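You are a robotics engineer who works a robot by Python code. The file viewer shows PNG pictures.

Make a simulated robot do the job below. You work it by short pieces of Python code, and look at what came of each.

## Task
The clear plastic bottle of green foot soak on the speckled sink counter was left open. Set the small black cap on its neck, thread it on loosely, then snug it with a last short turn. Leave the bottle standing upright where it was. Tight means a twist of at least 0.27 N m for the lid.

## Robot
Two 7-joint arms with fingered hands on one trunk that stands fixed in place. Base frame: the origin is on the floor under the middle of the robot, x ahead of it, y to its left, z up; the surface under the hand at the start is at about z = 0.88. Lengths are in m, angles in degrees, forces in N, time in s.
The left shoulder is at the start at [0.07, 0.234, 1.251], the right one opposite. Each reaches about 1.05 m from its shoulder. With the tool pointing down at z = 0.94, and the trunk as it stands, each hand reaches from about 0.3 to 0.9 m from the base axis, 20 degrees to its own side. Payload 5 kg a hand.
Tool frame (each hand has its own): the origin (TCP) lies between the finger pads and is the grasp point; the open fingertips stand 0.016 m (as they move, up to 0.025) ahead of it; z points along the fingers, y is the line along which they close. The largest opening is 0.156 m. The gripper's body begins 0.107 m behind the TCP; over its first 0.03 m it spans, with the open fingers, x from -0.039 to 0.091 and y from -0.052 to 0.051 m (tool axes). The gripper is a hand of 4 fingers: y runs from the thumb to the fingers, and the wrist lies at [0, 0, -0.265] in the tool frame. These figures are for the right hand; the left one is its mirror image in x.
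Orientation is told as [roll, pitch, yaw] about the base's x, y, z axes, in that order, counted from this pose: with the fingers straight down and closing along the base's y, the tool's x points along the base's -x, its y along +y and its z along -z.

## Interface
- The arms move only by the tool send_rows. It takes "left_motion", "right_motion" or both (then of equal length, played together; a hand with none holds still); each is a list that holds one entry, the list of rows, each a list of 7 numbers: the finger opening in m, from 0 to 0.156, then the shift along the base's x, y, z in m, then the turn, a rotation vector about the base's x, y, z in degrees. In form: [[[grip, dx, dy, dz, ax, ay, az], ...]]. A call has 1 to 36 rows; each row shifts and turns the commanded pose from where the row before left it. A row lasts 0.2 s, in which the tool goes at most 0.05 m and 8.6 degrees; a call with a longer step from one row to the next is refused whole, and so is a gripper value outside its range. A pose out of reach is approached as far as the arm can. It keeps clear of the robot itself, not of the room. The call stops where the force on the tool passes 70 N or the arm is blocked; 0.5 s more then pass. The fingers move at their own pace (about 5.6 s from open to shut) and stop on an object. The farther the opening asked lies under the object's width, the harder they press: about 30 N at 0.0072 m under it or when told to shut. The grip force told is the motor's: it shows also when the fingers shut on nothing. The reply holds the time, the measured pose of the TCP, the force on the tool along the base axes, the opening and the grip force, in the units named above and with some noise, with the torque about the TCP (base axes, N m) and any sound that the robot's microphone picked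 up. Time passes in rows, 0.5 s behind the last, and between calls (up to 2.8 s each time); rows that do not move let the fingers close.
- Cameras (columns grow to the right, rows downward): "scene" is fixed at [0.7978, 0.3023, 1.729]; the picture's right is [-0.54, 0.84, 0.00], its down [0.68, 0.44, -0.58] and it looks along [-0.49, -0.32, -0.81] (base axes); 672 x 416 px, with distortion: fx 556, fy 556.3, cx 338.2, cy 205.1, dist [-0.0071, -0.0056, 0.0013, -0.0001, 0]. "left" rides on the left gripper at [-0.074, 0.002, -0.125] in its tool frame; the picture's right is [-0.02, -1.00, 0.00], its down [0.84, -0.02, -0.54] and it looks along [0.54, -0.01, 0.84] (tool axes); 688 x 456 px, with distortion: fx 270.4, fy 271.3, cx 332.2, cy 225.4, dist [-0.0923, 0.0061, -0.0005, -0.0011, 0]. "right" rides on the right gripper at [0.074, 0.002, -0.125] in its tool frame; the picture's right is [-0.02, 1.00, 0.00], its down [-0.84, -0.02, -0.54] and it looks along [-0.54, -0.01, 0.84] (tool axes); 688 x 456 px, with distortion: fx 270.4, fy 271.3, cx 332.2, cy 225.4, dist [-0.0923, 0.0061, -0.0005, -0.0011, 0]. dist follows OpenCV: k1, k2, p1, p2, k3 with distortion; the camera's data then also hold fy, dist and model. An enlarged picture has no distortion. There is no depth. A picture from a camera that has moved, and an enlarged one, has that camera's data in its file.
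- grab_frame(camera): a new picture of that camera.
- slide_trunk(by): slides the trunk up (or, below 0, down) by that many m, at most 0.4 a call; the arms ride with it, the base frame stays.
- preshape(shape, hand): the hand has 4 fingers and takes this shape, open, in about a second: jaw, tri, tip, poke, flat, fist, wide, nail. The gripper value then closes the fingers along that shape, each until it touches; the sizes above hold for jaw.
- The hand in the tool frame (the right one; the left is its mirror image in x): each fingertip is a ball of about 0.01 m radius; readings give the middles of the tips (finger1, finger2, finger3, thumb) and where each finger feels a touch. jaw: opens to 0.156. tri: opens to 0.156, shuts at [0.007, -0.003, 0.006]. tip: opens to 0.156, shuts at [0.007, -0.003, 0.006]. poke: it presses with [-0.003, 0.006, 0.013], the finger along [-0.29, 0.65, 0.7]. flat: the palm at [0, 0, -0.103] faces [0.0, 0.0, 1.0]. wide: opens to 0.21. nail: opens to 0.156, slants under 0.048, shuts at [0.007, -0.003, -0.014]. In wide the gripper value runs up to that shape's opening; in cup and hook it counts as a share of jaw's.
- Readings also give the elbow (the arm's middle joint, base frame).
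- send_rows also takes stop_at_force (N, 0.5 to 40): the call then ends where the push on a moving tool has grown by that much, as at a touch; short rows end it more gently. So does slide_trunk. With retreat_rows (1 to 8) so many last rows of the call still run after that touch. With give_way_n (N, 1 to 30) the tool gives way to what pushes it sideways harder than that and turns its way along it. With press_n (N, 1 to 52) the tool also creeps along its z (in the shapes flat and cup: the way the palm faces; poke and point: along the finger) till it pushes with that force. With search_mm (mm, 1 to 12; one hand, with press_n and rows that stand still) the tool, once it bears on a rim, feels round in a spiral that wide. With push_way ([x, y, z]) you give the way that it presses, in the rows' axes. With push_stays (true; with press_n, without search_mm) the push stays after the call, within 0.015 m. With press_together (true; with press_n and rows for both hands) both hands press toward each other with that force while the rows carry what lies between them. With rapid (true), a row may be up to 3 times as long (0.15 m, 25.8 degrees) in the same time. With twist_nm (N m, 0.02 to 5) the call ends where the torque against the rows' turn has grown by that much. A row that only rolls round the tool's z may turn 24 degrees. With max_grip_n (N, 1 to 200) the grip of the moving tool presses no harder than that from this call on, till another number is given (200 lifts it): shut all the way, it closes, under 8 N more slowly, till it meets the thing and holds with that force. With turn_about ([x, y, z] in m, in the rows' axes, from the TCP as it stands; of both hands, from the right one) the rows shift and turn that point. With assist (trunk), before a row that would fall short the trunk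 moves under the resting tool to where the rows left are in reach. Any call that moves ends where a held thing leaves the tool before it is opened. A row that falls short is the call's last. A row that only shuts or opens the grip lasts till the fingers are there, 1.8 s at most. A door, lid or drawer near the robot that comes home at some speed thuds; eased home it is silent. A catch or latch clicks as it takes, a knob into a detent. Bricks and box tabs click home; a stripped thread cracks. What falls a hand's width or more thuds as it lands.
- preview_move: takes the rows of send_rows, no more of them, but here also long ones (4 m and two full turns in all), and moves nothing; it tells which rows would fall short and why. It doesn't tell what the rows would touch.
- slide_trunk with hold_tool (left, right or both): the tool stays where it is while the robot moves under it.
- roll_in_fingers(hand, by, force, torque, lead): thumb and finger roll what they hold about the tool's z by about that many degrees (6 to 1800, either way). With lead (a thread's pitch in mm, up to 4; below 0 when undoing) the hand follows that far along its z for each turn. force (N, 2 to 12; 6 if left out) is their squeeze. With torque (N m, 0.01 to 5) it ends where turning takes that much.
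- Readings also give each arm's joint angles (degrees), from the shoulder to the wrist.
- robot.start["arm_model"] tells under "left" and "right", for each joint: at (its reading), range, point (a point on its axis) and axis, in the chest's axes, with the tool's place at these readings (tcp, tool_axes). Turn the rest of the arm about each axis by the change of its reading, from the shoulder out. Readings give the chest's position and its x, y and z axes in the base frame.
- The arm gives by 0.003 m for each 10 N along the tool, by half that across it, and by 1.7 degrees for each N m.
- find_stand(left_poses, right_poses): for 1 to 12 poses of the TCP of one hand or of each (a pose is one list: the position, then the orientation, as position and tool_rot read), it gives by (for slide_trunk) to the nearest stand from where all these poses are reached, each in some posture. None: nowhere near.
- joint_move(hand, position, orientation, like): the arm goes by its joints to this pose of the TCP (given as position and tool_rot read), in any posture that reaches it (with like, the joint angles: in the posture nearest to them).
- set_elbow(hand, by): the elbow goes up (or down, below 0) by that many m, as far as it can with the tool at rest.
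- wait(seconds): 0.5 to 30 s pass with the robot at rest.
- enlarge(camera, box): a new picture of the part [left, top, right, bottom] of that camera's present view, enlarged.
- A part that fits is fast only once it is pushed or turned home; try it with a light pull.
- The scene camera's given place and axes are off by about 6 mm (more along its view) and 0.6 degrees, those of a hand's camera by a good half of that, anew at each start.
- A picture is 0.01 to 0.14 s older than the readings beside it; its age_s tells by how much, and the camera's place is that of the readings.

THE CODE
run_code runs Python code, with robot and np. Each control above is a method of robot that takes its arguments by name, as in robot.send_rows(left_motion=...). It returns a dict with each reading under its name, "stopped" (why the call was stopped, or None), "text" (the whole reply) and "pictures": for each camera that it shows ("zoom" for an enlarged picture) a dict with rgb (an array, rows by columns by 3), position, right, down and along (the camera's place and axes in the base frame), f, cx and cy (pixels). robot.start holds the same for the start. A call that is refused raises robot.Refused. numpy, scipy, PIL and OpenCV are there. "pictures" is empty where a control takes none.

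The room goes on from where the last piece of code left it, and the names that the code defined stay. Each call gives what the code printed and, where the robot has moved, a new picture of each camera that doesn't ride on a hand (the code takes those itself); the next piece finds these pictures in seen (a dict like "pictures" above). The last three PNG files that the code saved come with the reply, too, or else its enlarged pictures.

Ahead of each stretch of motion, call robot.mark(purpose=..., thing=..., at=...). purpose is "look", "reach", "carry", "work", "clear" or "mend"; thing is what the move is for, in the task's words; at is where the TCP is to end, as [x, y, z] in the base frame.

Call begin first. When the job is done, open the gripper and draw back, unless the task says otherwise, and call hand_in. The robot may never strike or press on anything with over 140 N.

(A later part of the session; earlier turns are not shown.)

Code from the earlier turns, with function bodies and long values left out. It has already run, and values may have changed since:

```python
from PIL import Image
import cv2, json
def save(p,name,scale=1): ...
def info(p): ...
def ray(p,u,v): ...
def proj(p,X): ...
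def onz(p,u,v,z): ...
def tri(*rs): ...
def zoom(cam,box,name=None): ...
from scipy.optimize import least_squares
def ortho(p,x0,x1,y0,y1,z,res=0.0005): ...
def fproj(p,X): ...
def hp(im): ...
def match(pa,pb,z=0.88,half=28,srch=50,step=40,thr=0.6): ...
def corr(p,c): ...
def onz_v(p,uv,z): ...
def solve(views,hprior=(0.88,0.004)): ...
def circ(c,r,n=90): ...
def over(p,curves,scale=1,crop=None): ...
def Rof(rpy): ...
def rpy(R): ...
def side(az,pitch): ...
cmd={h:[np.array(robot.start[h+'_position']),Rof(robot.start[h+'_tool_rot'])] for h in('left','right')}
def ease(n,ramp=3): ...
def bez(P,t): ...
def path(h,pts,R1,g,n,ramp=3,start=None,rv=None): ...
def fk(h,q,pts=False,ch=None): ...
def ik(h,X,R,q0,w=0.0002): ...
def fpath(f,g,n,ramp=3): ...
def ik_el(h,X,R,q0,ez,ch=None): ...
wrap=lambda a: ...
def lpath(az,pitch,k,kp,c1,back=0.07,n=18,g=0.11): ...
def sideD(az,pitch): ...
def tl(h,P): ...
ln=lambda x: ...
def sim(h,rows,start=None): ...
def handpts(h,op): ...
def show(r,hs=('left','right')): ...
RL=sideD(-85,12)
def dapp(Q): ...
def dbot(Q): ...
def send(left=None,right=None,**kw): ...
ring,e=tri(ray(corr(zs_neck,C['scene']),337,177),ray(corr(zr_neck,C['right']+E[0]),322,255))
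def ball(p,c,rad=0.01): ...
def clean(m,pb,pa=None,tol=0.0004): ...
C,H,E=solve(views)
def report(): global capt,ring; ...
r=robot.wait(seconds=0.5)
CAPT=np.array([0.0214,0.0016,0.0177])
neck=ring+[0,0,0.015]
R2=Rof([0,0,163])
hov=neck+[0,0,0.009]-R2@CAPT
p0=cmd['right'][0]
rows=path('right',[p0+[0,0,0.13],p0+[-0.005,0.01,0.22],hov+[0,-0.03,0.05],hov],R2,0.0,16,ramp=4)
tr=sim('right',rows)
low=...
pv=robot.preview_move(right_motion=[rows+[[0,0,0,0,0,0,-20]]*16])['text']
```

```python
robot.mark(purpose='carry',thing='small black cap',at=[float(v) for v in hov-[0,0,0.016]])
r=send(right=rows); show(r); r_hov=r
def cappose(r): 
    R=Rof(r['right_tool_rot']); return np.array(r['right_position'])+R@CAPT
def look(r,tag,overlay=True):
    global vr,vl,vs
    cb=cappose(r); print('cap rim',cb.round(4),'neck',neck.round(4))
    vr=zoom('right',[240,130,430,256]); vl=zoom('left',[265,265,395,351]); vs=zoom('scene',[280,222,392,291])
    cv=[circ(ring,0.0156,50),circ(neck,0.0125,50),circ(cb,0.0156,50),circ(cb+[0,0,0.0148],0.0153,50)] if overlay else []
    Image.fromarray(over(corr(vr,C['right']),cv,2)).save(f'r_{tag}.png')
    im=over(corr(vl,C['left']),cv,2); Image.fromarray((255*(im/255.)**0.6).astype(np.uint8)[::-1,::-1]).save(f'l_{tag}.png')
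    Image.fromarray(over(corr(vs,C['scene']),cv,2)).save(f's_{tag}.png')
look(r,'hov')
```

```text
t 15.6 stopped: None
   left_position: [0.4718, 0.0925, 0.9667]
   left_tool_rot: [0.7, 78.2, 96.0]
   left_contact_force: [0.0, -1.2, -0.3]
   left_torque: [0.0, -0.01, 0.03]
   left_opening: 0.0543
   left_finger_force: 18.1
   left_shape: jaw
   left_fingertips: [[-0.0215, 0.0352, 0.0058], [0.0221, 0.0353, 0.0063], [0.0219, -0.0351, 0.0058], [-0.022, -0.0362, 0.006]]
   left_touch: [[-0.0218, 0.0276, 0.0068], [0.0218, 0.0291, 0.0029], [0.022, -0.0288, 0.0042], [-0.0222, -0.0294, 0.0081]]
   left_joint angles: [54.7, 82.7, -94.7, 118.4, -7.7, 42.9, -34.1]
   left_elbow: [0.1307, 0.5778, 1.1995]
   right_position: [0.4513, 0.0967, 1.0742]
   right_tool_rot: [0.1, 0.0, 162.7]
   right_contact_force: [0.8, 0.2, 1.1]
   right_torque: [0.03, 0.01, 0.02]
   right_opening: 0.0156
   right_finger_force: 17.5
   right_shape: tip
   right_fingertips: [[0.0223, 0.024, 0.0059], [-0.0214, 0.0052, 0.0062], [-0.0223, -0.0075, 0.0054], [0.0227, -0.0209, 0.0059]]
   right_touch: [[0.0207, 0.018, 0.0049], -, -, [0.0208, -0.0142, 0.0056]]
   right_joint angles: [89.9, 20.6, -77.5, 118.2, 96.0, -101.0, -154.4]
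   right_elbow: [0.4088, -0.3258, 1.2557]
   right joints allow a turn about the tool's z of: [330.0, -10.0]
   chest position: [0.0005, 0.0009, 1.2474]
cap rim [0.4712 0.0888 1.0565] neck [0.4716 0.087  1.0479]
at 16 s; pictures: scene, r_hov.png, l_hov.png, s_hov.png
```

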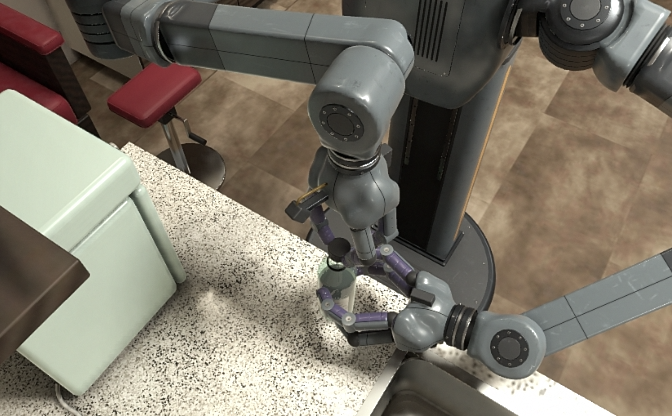

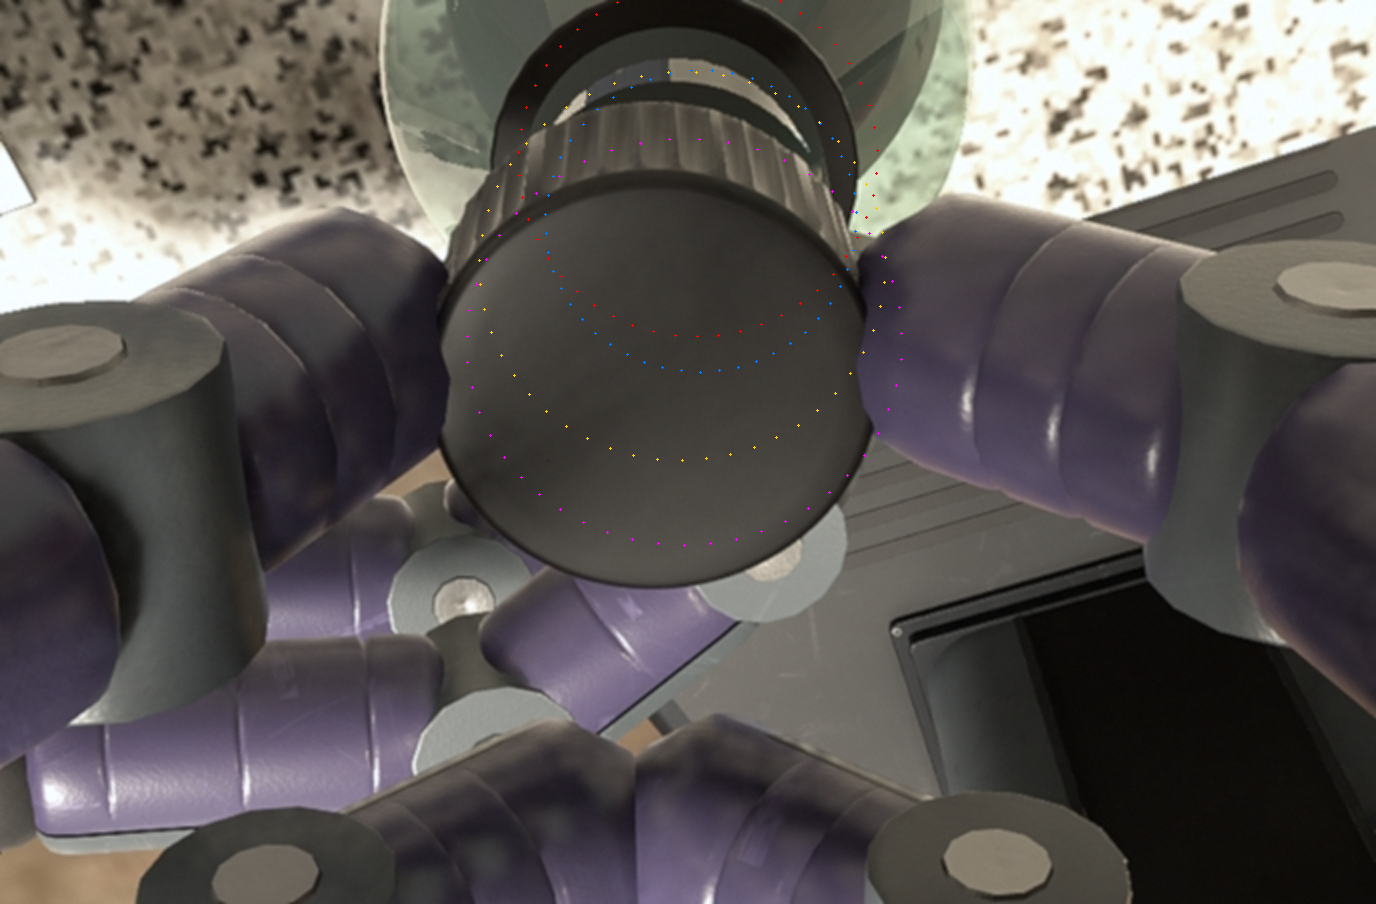

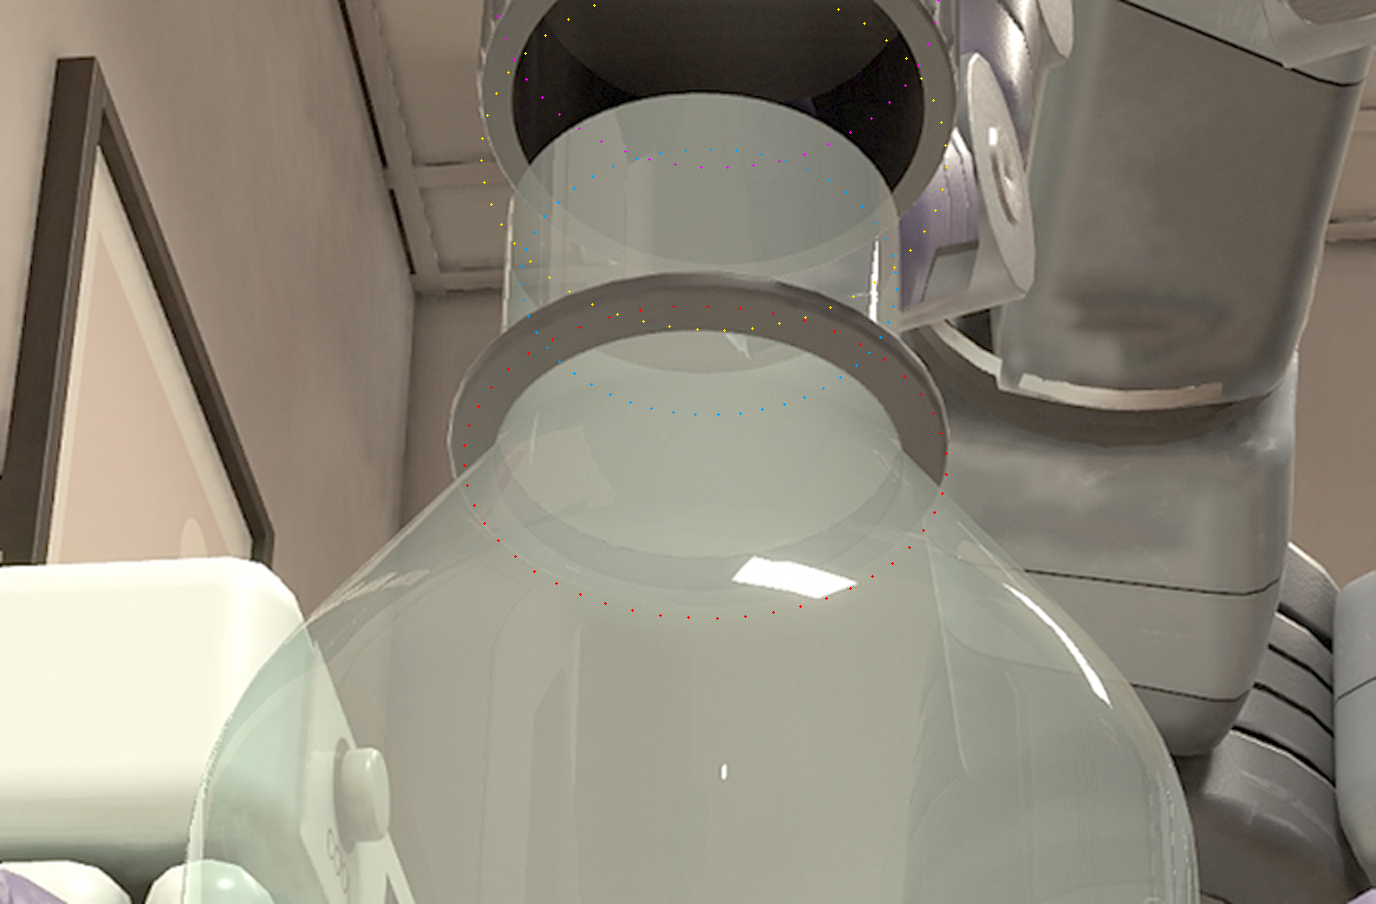

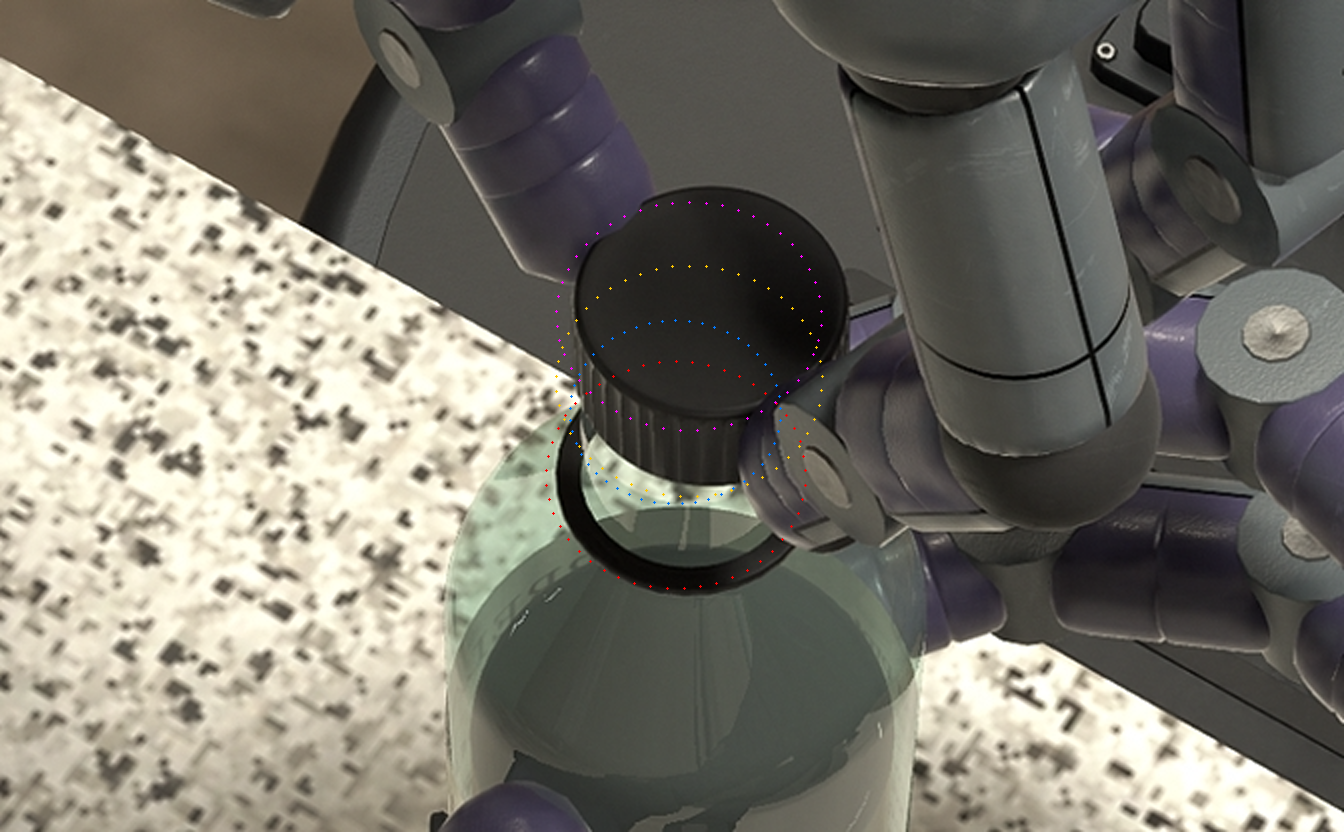

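```python
vl=zoom('left',[270,298,380,371]); vr=zoom('right',[240,110,430,236])
def big(p,g=1.0): 
    im=cv2.resize(np.asarray(p['rgb']).astype(np.uint8),None,fx=2,fy=2,interpolation=cv2.INTER_CUBIC); return (255*(im/255.)**g).astype(np.uint8)
Image.fromarray(big(vl,0.6)).save('l_h2.png'); Image.fromarray(big(vr,0.7)).save('r_h2.png'); Image.fromarray(big(vs,0.6)).save('s_h2.png')
```

```text
at 16 s; pictures: l_h2.png, r_h2.png, s_h2.png
```

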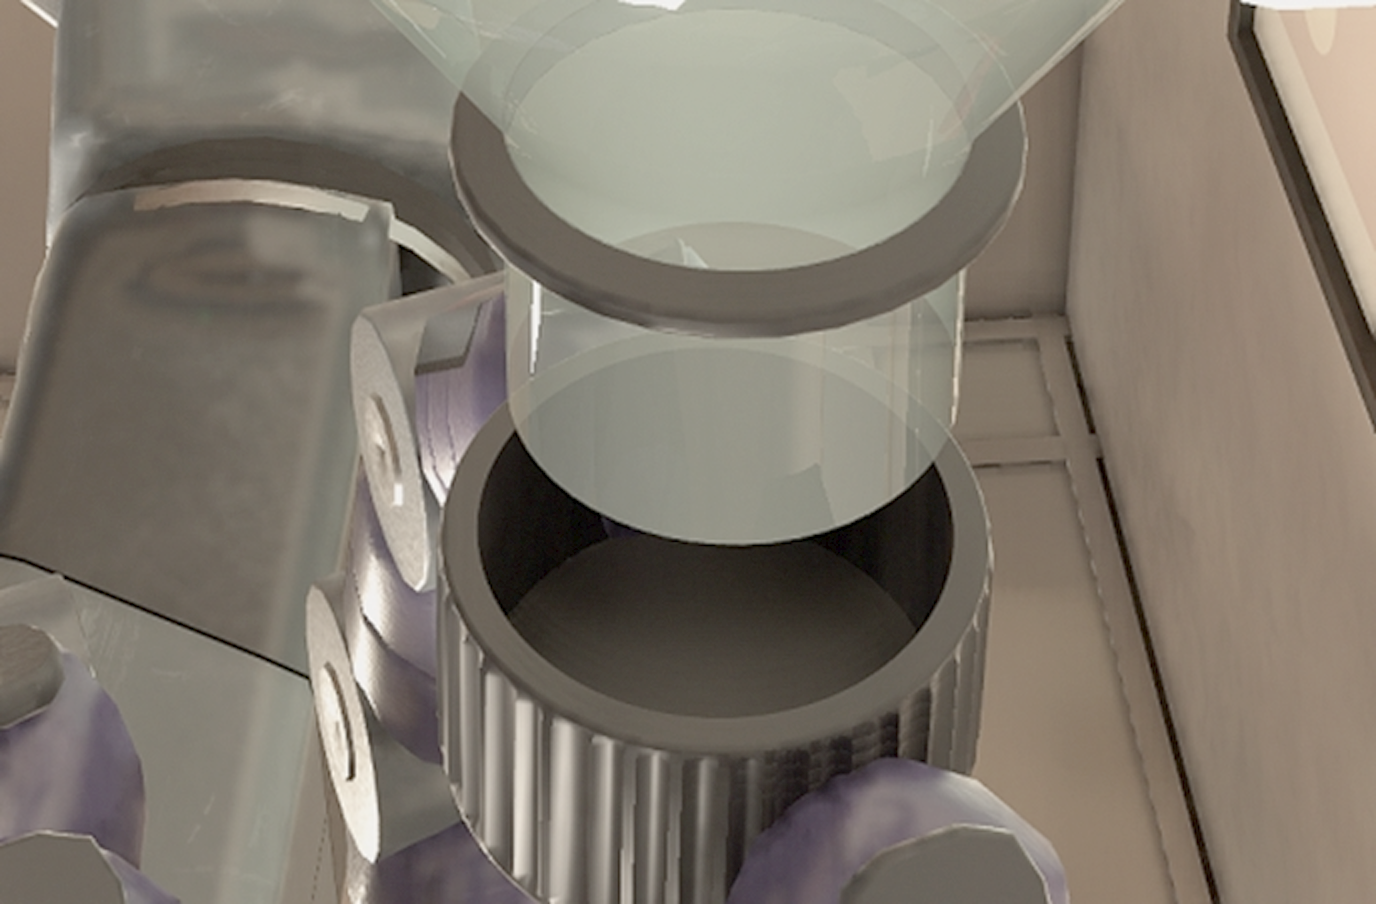

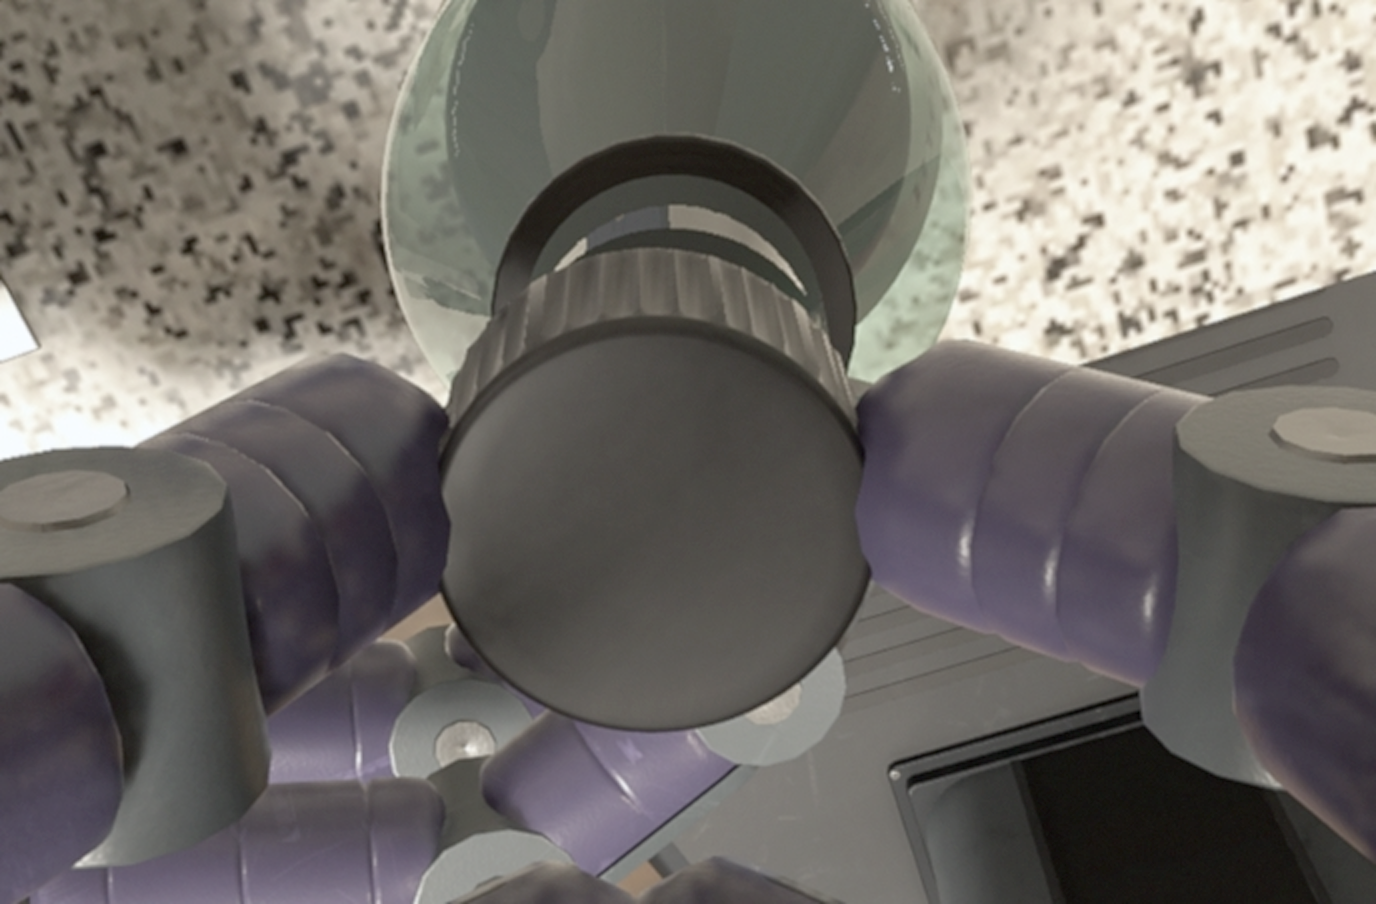

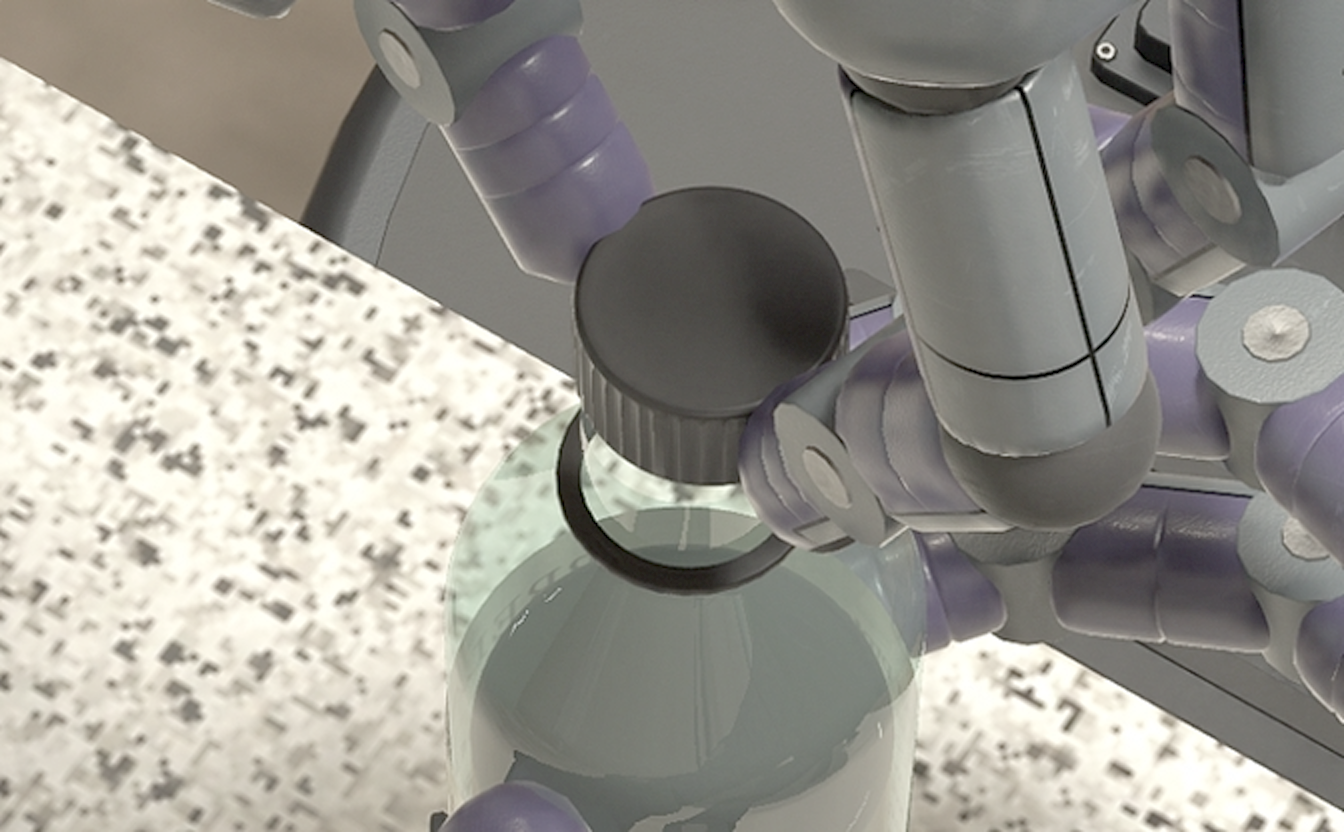

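```python
obs=[('l','ringO',[(449,140),(468,215),(540,288),(650,330),(740,337),(850,323),(950,279),(1012,205),(1027,145)]),
('l','neck',[(511,405),(540,468),(600,516),(670,540),(740,545),(820,533),(900,498),(940,452)]),
('l','capI',[(478,520),(490,470),(510,620),(580,686),(710,718),(830,693),(915,630),(952,535),(935,466),(720,349)]),
('r','ringO',[(494,305),(512,235),(570,168),(670,134),(760,156),(830,222),(856,300)]),
('r','capT',[(500,372),(570,332),(655,316),(750,335),(820,390),(850,440),(470,640),(560,712),(655,732),(760,706),(840,638),(452,440)]),
('r','capB',[(560,270),(650,249),(740,265),(800,304),(500,312)]),
('s','ringO',[(557,475),(570,525),(620,576),(690,594),(750,582),(790,552),(568,428)]),
('s','capT',[(575,300),(590,360),(640,402),(705,418),(848,300),(830,240),(780,200),(710,186),(660,194)]),
('s','capB',[(600,438),(650,473),(705,485),(735,483)])]
cams={'l':corr(vl,C['left']),'r':corr(vr,C['right']),'s':corr(vs,C['scene'])}
def fit(obs,cams,cb0):
    def res(x):
        rg=x[0:3]; cb=x[3:6]; nc=np.array([x[6],x[7],1]); nb=np.array([x[8],x[9],1]); rr,rn,ri,rc,hn,hc=x[10:16]
        off={'l':x[16:19],'r':x[19:22],'s':np.zeros(3)}; out=[]
        M={'ringO':(rg,nb,rr),'neck':(rg+nb*hn,nb,rn),'capI':(cb,nc,ri),'capB':(cb+nc*0.0004,nc,rc+0.0001),'capT':(cb+nc*hc,nc,rc)}
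        for c,k,pts in obs:
            ce,n,rad=M[k]
            for u,v in pts:
                o,d=ray(cams[c],(u+.5)/2-.5,(v+.5)/2-.5); o=o+off[c]; X=o+d*((ce-o)@n)/(d@n); out.append((np.linalg.norm(X-ce)-rad)/0.00015)
        return np.r_[out,x[16:22]/0.0015,x[8:10]/0.01,x[6:8]/0.05,(hc-0.0142)/0.0005,(hn-0.0155)/0.001]
    s=least_squares(res,np.r_[ring,cb0,np.zeros(4),0.0158,0.013,0.0137,0.0156,0.015,0.0145,np.zeros(6)],x_scale=0.001); x=s.x
    print('cost',s.cost,len(s.fun)); print('ring',x[:3].round(4),'cap',x[3:6].round(4),'captilt',np.degrees(x[6:8]).round(1),'bottilt',np.degrees(x[8:10]).round(1)); print((x[10:]*1000).round(1))
    nk=x[:3]+np.array([x[8],x[9],1])*x[14]; print('cap-neck mm',((x[3:6]-nk)*1000).round(1)); return x,nk
xf,nk=fit(obs,cams,cappose(r))
```

```text
cost 26.521235029970136 83
ring [0.4711 0.0888 1.0338] cap [0.47   0.0911 1.0593] captilt [-0.4 -0.2] bottilt [0.6 0.2]
[16.  13.1 13.7 15.8 16.7 15.3 -0.8  0.1  0.2 -0.2 -0.4  1. ]
cap-neck mm [-1.2  2.2  8.9]
at 16 s; pictures: none, as the robot has not moved
```

```python
d=np.array([0.0012,-0.0021,-0.0068])
r=send(right=[[0.0,*map(float,d*w),0,0,0] for w in(0.4,0.4,0.2)]); show(r,('right',))
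print((cappose(r)-cappose(r_hov))*1000, (np.array(r['left_position'])-r_hov['left_position'])*1000)
def views3(tag):
    global vl,vr,vs
    vl=zoom('left',[270,298,380,371]); vr=zoom('right',[240,110,430,236]); vs=zoom('scene',[280,222,392,291])
    Image.fromarray(big(vl,0.6)).save(f'l_{tag}.png'); Image.fromarray(big(vr,0.7)).save(f'r_{tag}.png'); Image.fromarray(big(vs,0.6)).save(f's_{tag}.png')
views3('h3')
```

```text
t 16.5 stopped: None
   right_position: [0.4535, 0.0939, 1.066]
   right_tool_rot: [0.1, 0.0, 162.6]
   right_contact_force: [0.0, -0.6, -0.5]
   right_torque: [-0.03, 0.0, 0.01]
   right_opening: 0.0156
   right_finger_force: 18.0
   right_shape: tip
   right_fingertips: [[0.0223, 0.024, 0.0059], [-0.0214, 0.0052, 0.0062], [-0.0223, -0.0075, 0.0054], [0.0227, -0.0209, 0.0059]]
   right_touch: [[0.0209, 0.0169, 0.0038], -, -, [0.0209, -0.0141, 0.0048]]
   right_joint angles: [89.3, 21.2, -78.0, 118.5, 95.2, -100.5, -154.8]
   right_elbow: [0.407, -0.3288, 1.2493]
   right joints allow a turn about the tool's z of: [330.0, -10.0]
   chest position: [0.0005, 0.0009, 1.2474]
[ 2.18614499 -2.83480182 -8.2       ] [ 0.  -0.1  0.1]
at 17 s; pictures: scene, l_h3.png, r_h3.png, s_h3.png
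```

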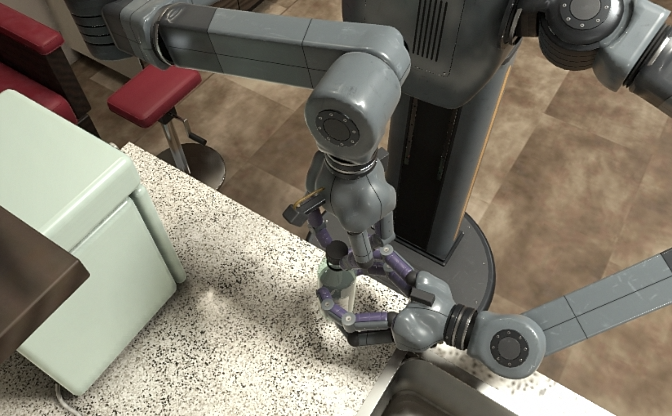

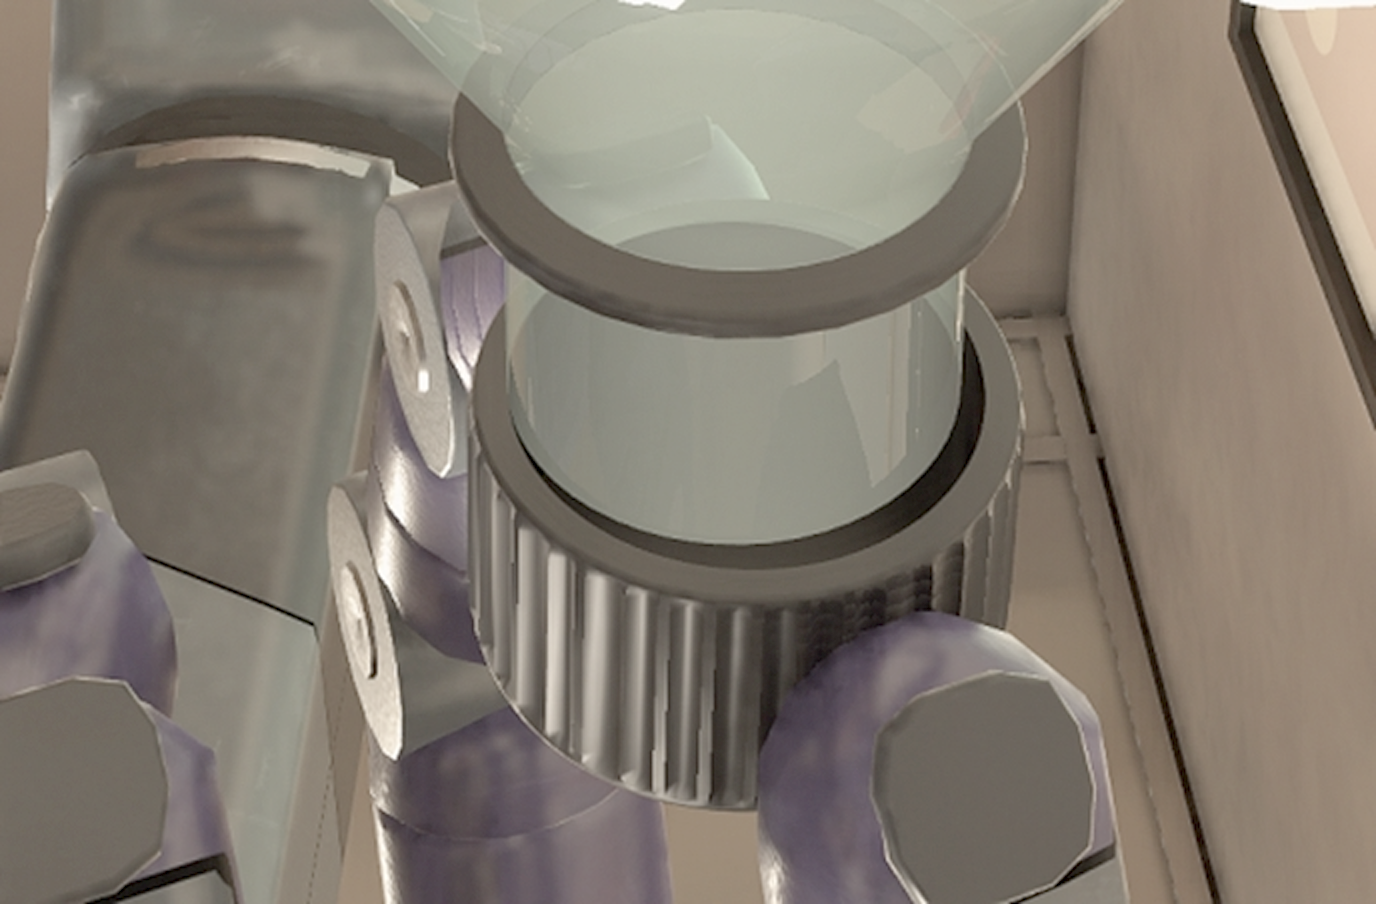

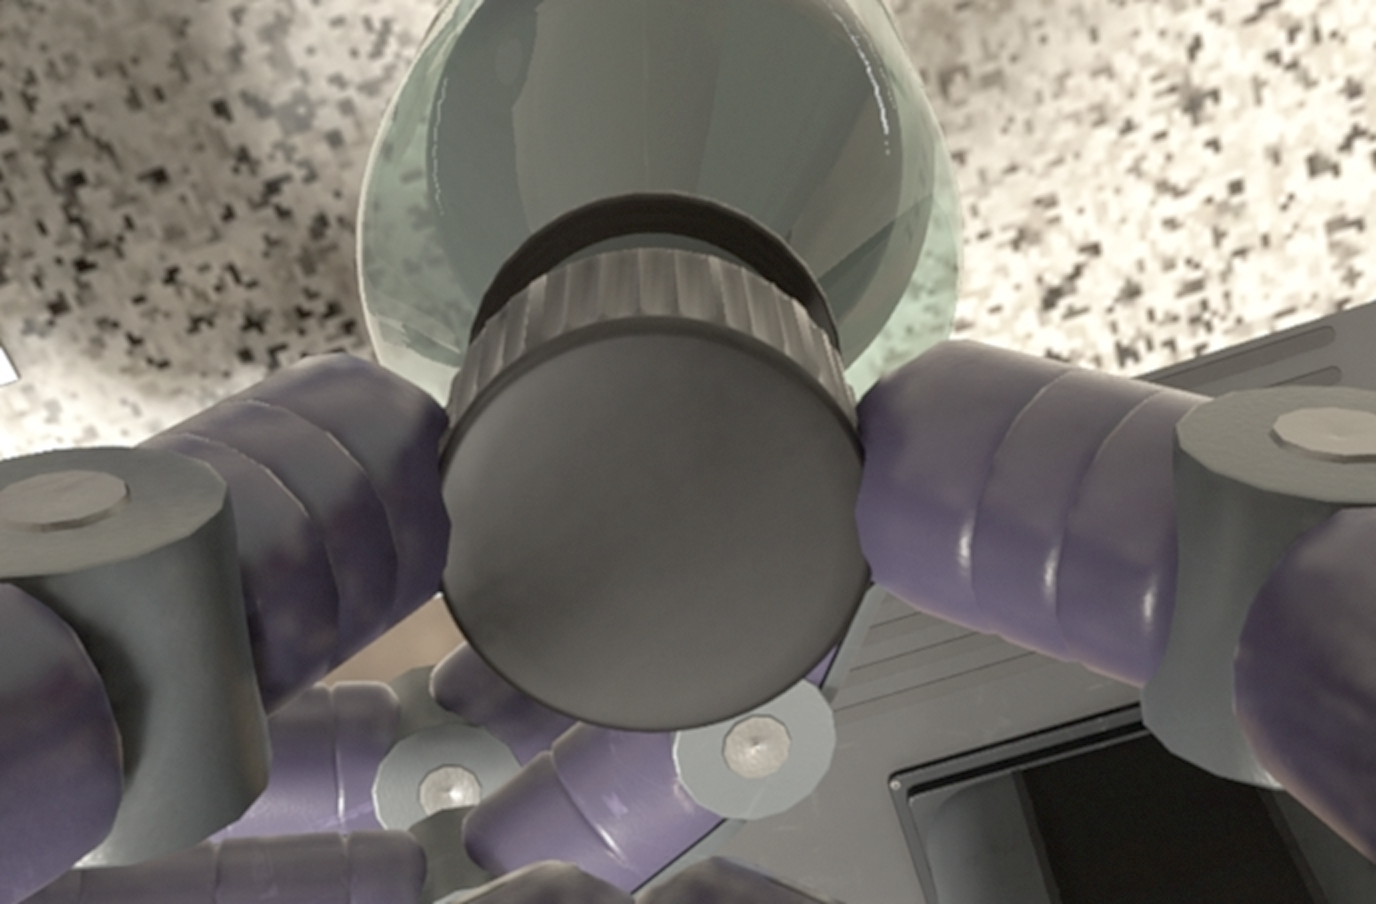

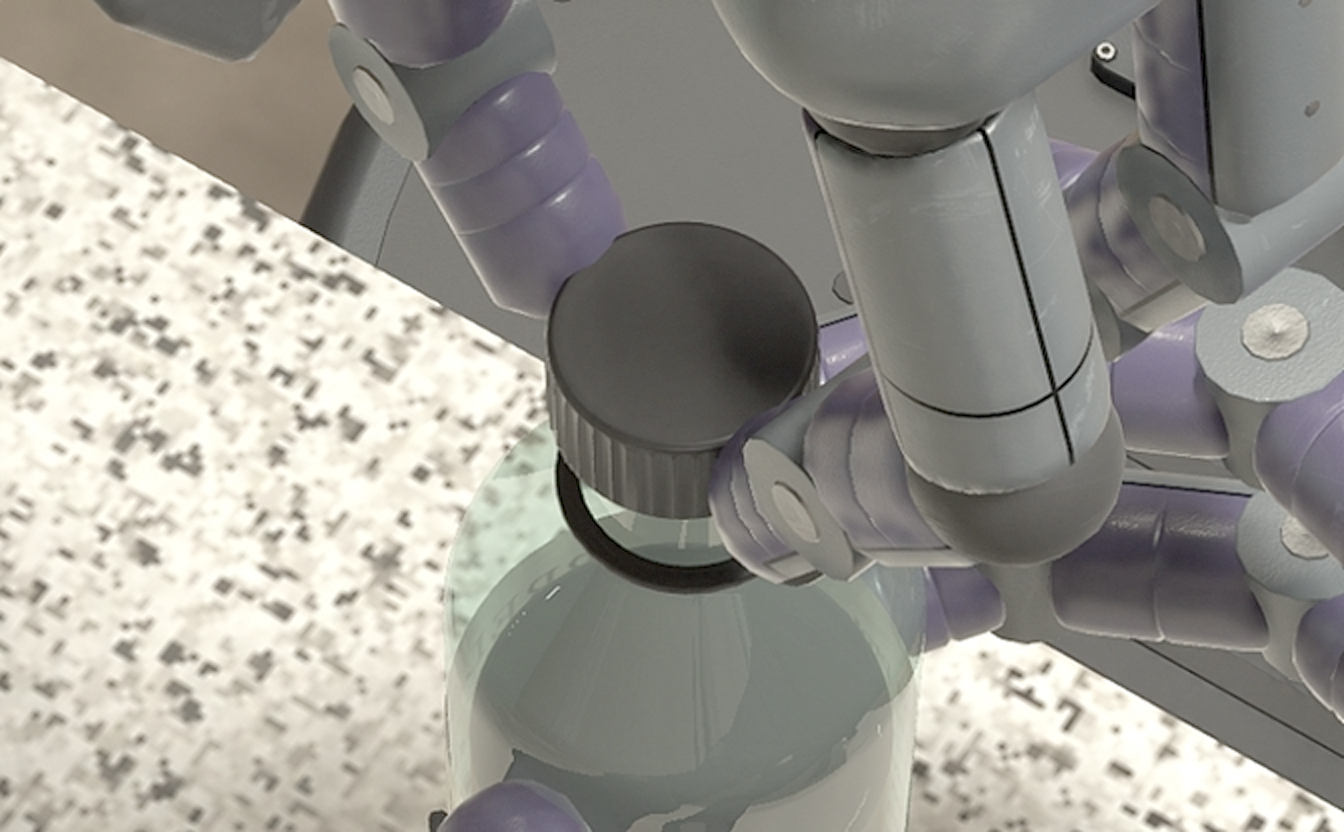

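```python
r_h3=r
rows=[[0.0,-0.0007,0.0003,-0.0003,0,0,0]]+[[0.0,0,0,-0.0012,0,0,0]]*13
r=send(right=rows,stop_at_force=3); show(r)
print((cappose(r)-cappose(r_h3))*1000)
views3('h4')
```

```text
t 19.7 stopped: stopped in row 13 (right hand): the force on the tool changed by as much as was asked; the commanded pose now lies on the row's line, as far along as the tool got
   left_position: [0.4717, 0.0923, 0.9665]
   left_tool_rot: [0.6, 77.9, 95.9]
   left_contact_force: [1.0, -0.1, 0.0]
   left_torque: [0.08, 0.01, 0.0]
   left_opening: 0.0543
   left_finger_force: 18.2
   left_shape: jaw
   left_fingertips: [[-0.0215, 0.0352, 0.0058], [0.0221, 0.0353, 0.0063], [0.0219, -0.0351, 0.0058], [-0.022, -0.0362, 0.006]]
   left_touch: [[-0.0221, 0.0289, 0.0069], [0.0219, 0.0288, 0.0028], [0.0225, -0.0296, 0.0044], [-0.0219, -0.0296, 0.0078]]
   left_joint angles: [54.7, 82.7, -94.7, 118.4, -7.8, 42.9, -34.0]
   left_elbow: [0.1322, 0.5762, 1.2025]
   right_position: [0.4511, 0.0944, 1.0561]
   right_tool_rot: [0.2, 0.1, 162.6]
   right_contact_force: [-0.3, -0.4, 1.4]
   right_torque: [-0.05, 0.0, -0.01]
   right_opening: 0.0157
   right_finger_force: 18.2
   right_shape: tip
   right_fingertips: [[0.022, 0.0228, 0.0047], [-0.0214, 0.0052, 0.0062], [-0.0223, -0.0075, 0.0054], [0.0227, -0.0209, 0.0059]]
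   right_touch: [[0.0204, 0.0177, 0.0048], -, -, [0.0215, -0.0155, 0.0052]]
   right_joint angles: [88.5, 21.3, -79.0, 118.9, 93.9, -99.9, -154.7]
   right_elbow: [0.4101, -0.3323, 1.2438]
   right joints allow a turn about the tool's z of: [330.0, -10.0]
   chest position: [0.0003, 0.0008, 1.2474]
   stopped in row 13 (right hand): the force on the tool changed by as much as was asked; the commanded pose now lies on the row's line, as far along as the tool got
[-2.37979774  0.46130303 -9.85974963]
at 20 s; pictures: scene, l_h4.png, r_h4.png, s_h4.png
```

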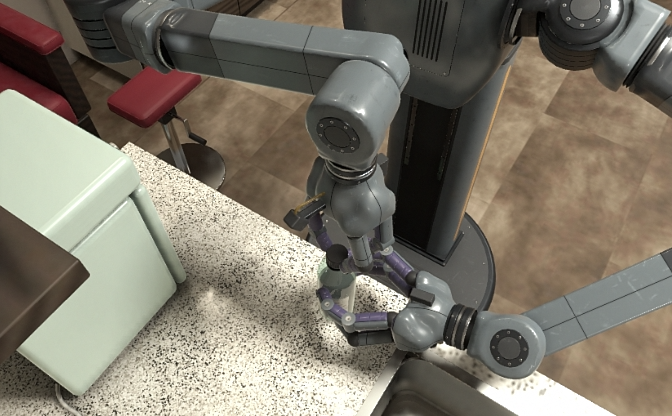

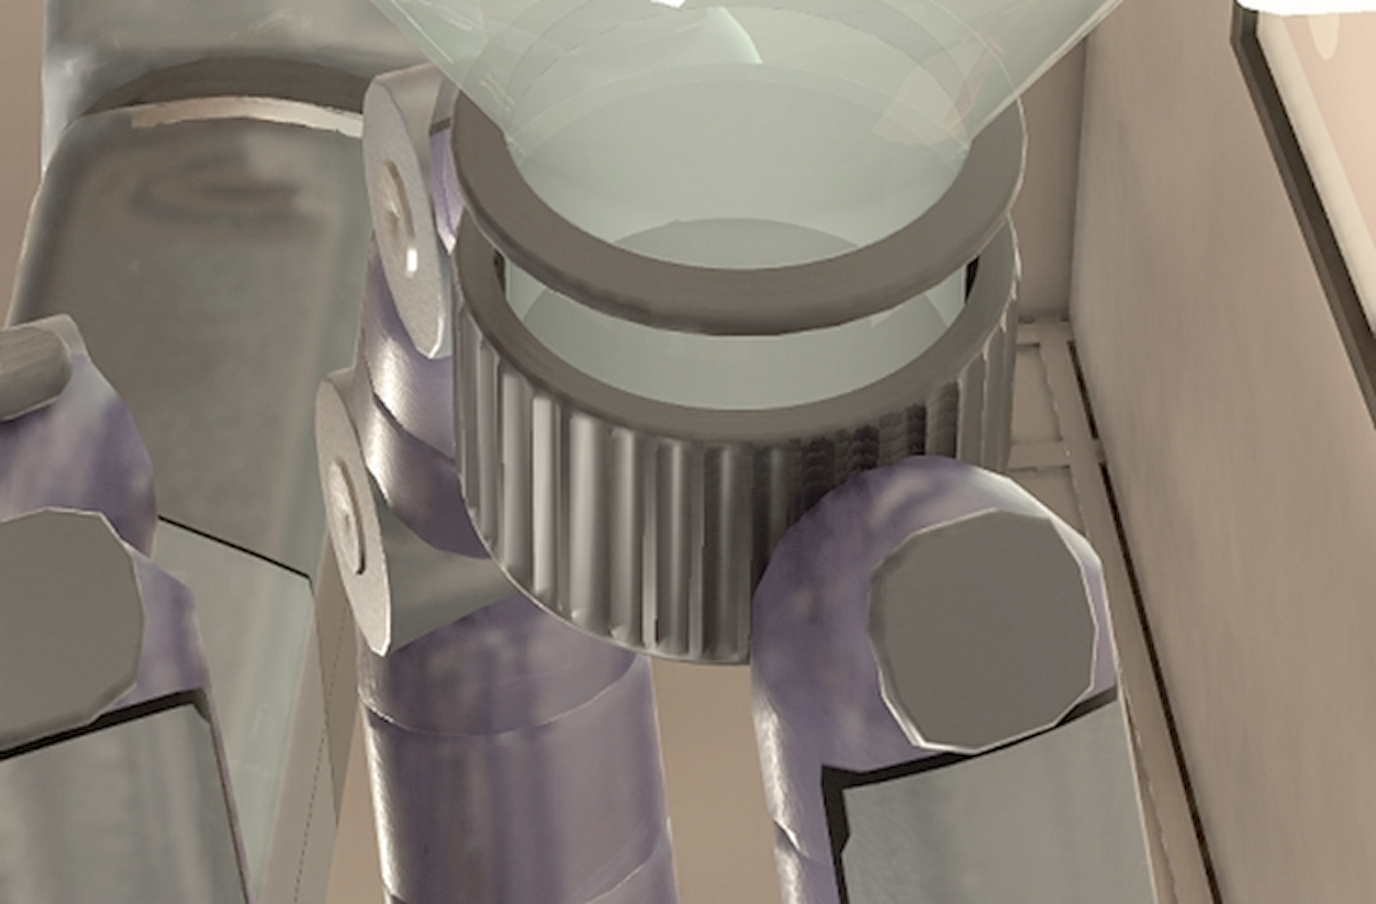

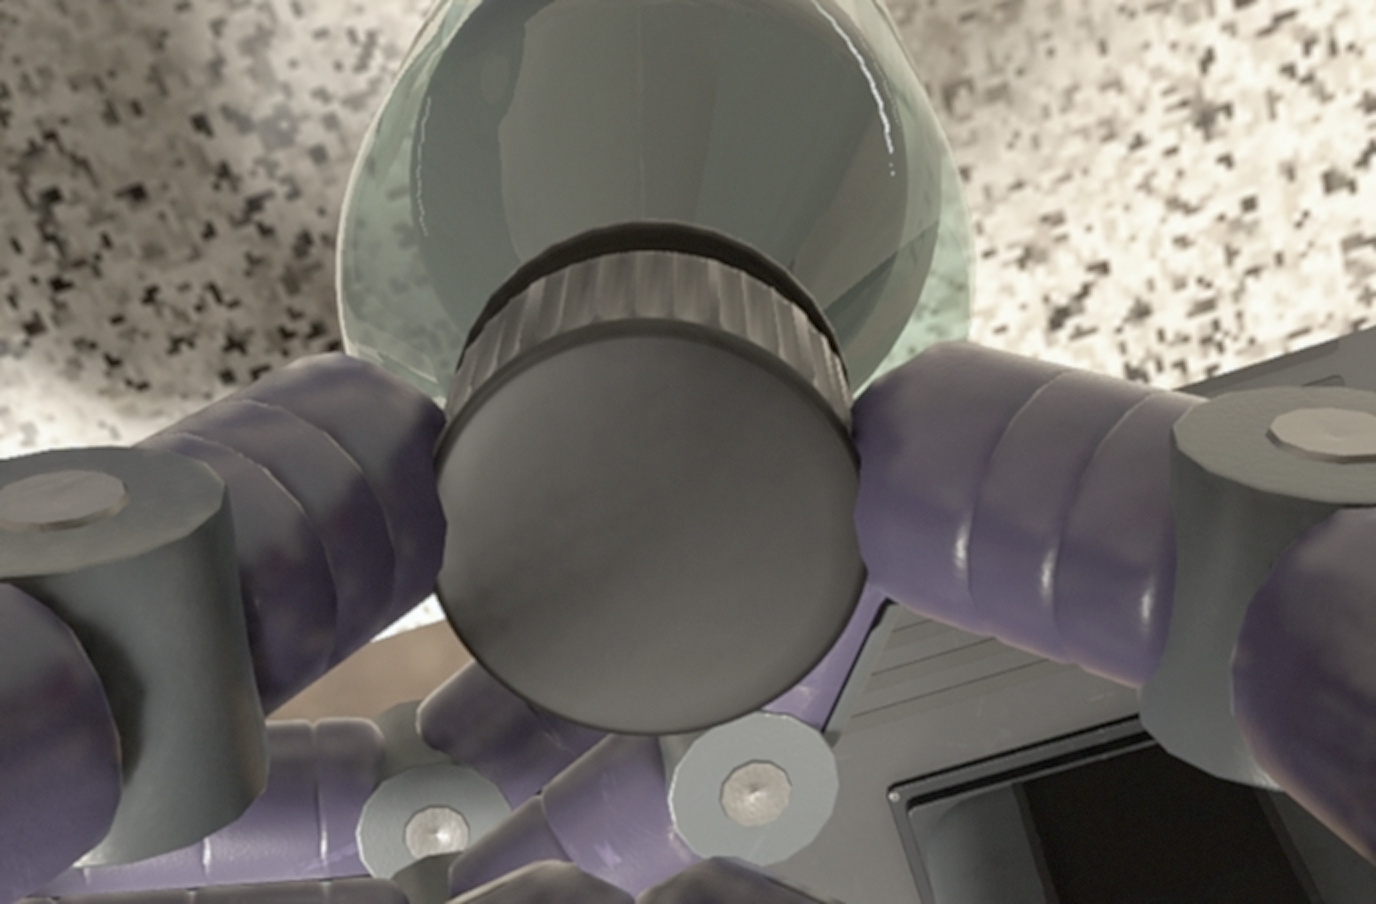

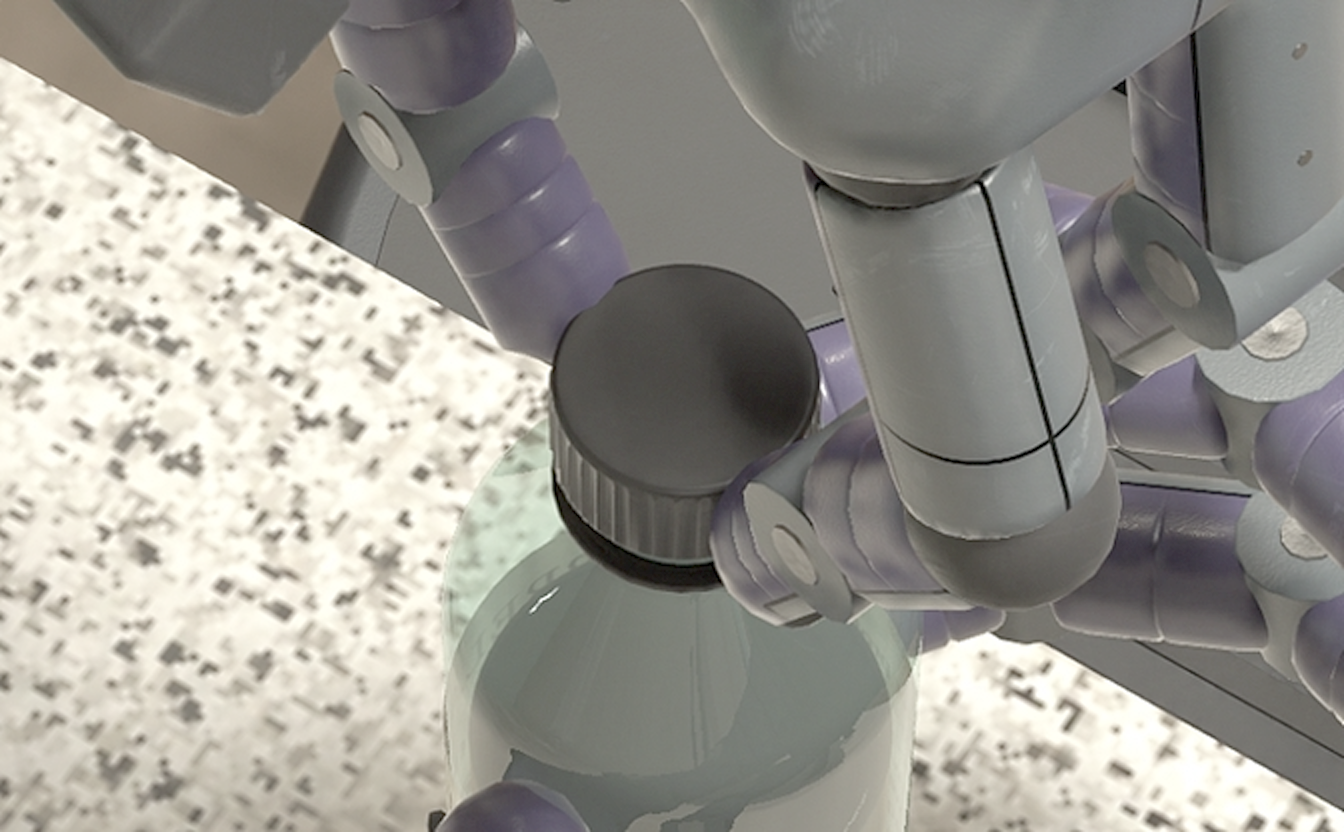

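```python
r_seat=r
AX=np.array([0.0212,0.0013,0.006])
def about(r): return [float(v) for v in Rof(r['right_tool_rot'])@AX]
def tq(r):
    F=np.array(r.get('right_mean force',r['right_contact_force'])); t=np.array(r['right_torque'])-np.cross(about(r),F)
    FL=np.array(r.get('left_mean force',r['left_contact_force'])); tl_=np.array(r['left_torque'])-np.cross(RL[:,2]*0.005,FL)
    print('twist about cap axis: right',t.round(3),'left',tl_.round(3),'cap rim',cappose(r).round(4))
robot.mark(purpose='work',thing='small black cap: thread it on loosely',at=[float(v) for v in np.array(r['right_position'])-[0,0,0.003]])
rows=[[0.0,0,0,0,0,0,-4.0]]+[[0.0,0,0,0,0,0,-8.5]]*21
r=send(right=rows,turn_about=about(r),press_n=3,twist_nm=0.15); show(r); tq(r)
views3('h5')
```

```text
t 24.6 stopped: None
   left_position: [0.4703, 0.0923, 0.966]
   left_tool_rot: [1.3, 77.7, 96.5]
   left_contact_force: [2.5, -1.4, 0.6]
   left_torque: [0.18, 0.11, 0.0]
   left_opening: 0.0543
   left_finger_force: 17.9
   left_shape: jaw
   left_fingertips: [[-0.0215, 0.0352, 0.0058], [0.022, 0.0349, 0.0068], [0.0223, -0.0366, 0.006], [-0.022, -0.0362, 0.006]]
   left_touch: [[-0.0218, 0.0275, 0.0074], [0.0219, 0.0284, 0.0028], [0.0216, -0.0282, 0.0044], [-0.0211, -0.0301, 0.008]]
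   left_joint angles: [54.8, 82.6, -94.7, 118.3, -8.1, 42.8, -33.6]
   left_elbow: [0.1322, 0.5762, 1.2025]
   right_position: [0.4918, 0.0779, 1.0527]
   right_tool_rot: [0.3, 0.2, -19.9]
   right_contact_force: [-1.6, 2.0, 0.6]
   right_torque: [-0.02, 0.04, 0.03]
   right_opening: 0.0157
   right_finger_force: 18.0
   right_shape: tip
   right_fingertips: [[0.022, 0.0228, 0.0047], [-0.0214, 0.0052, 0.0062], [-0.0223, -0.0075, 0.0054], [0.0227, -0.0209, 0.0059]]
   right_touch: [[0.0206, 0.0166, 0.0053], -, -, [0.0207, -0.0149, 0.006]]
   right_joint angles: [87.3, 23.1, -78.4, 115.1, 92.4, -100.4, 22.0]
   right_elbow: [0.4047, -0.3424, 1.238]
   right joints allow a turn about the tool's z of: [150.0, -190.0]
   chest position: [0.0003, 0.0006, 1.2474]
twist about cap axis: right [-0.037  0.019  0.055] left [ 0.184  0.113 -0.012] cap rim [0.4722 0.0868 1.0351]
at 25 s; pictures: scene, l_h5.png, r_h5.png, s_h5.png
```

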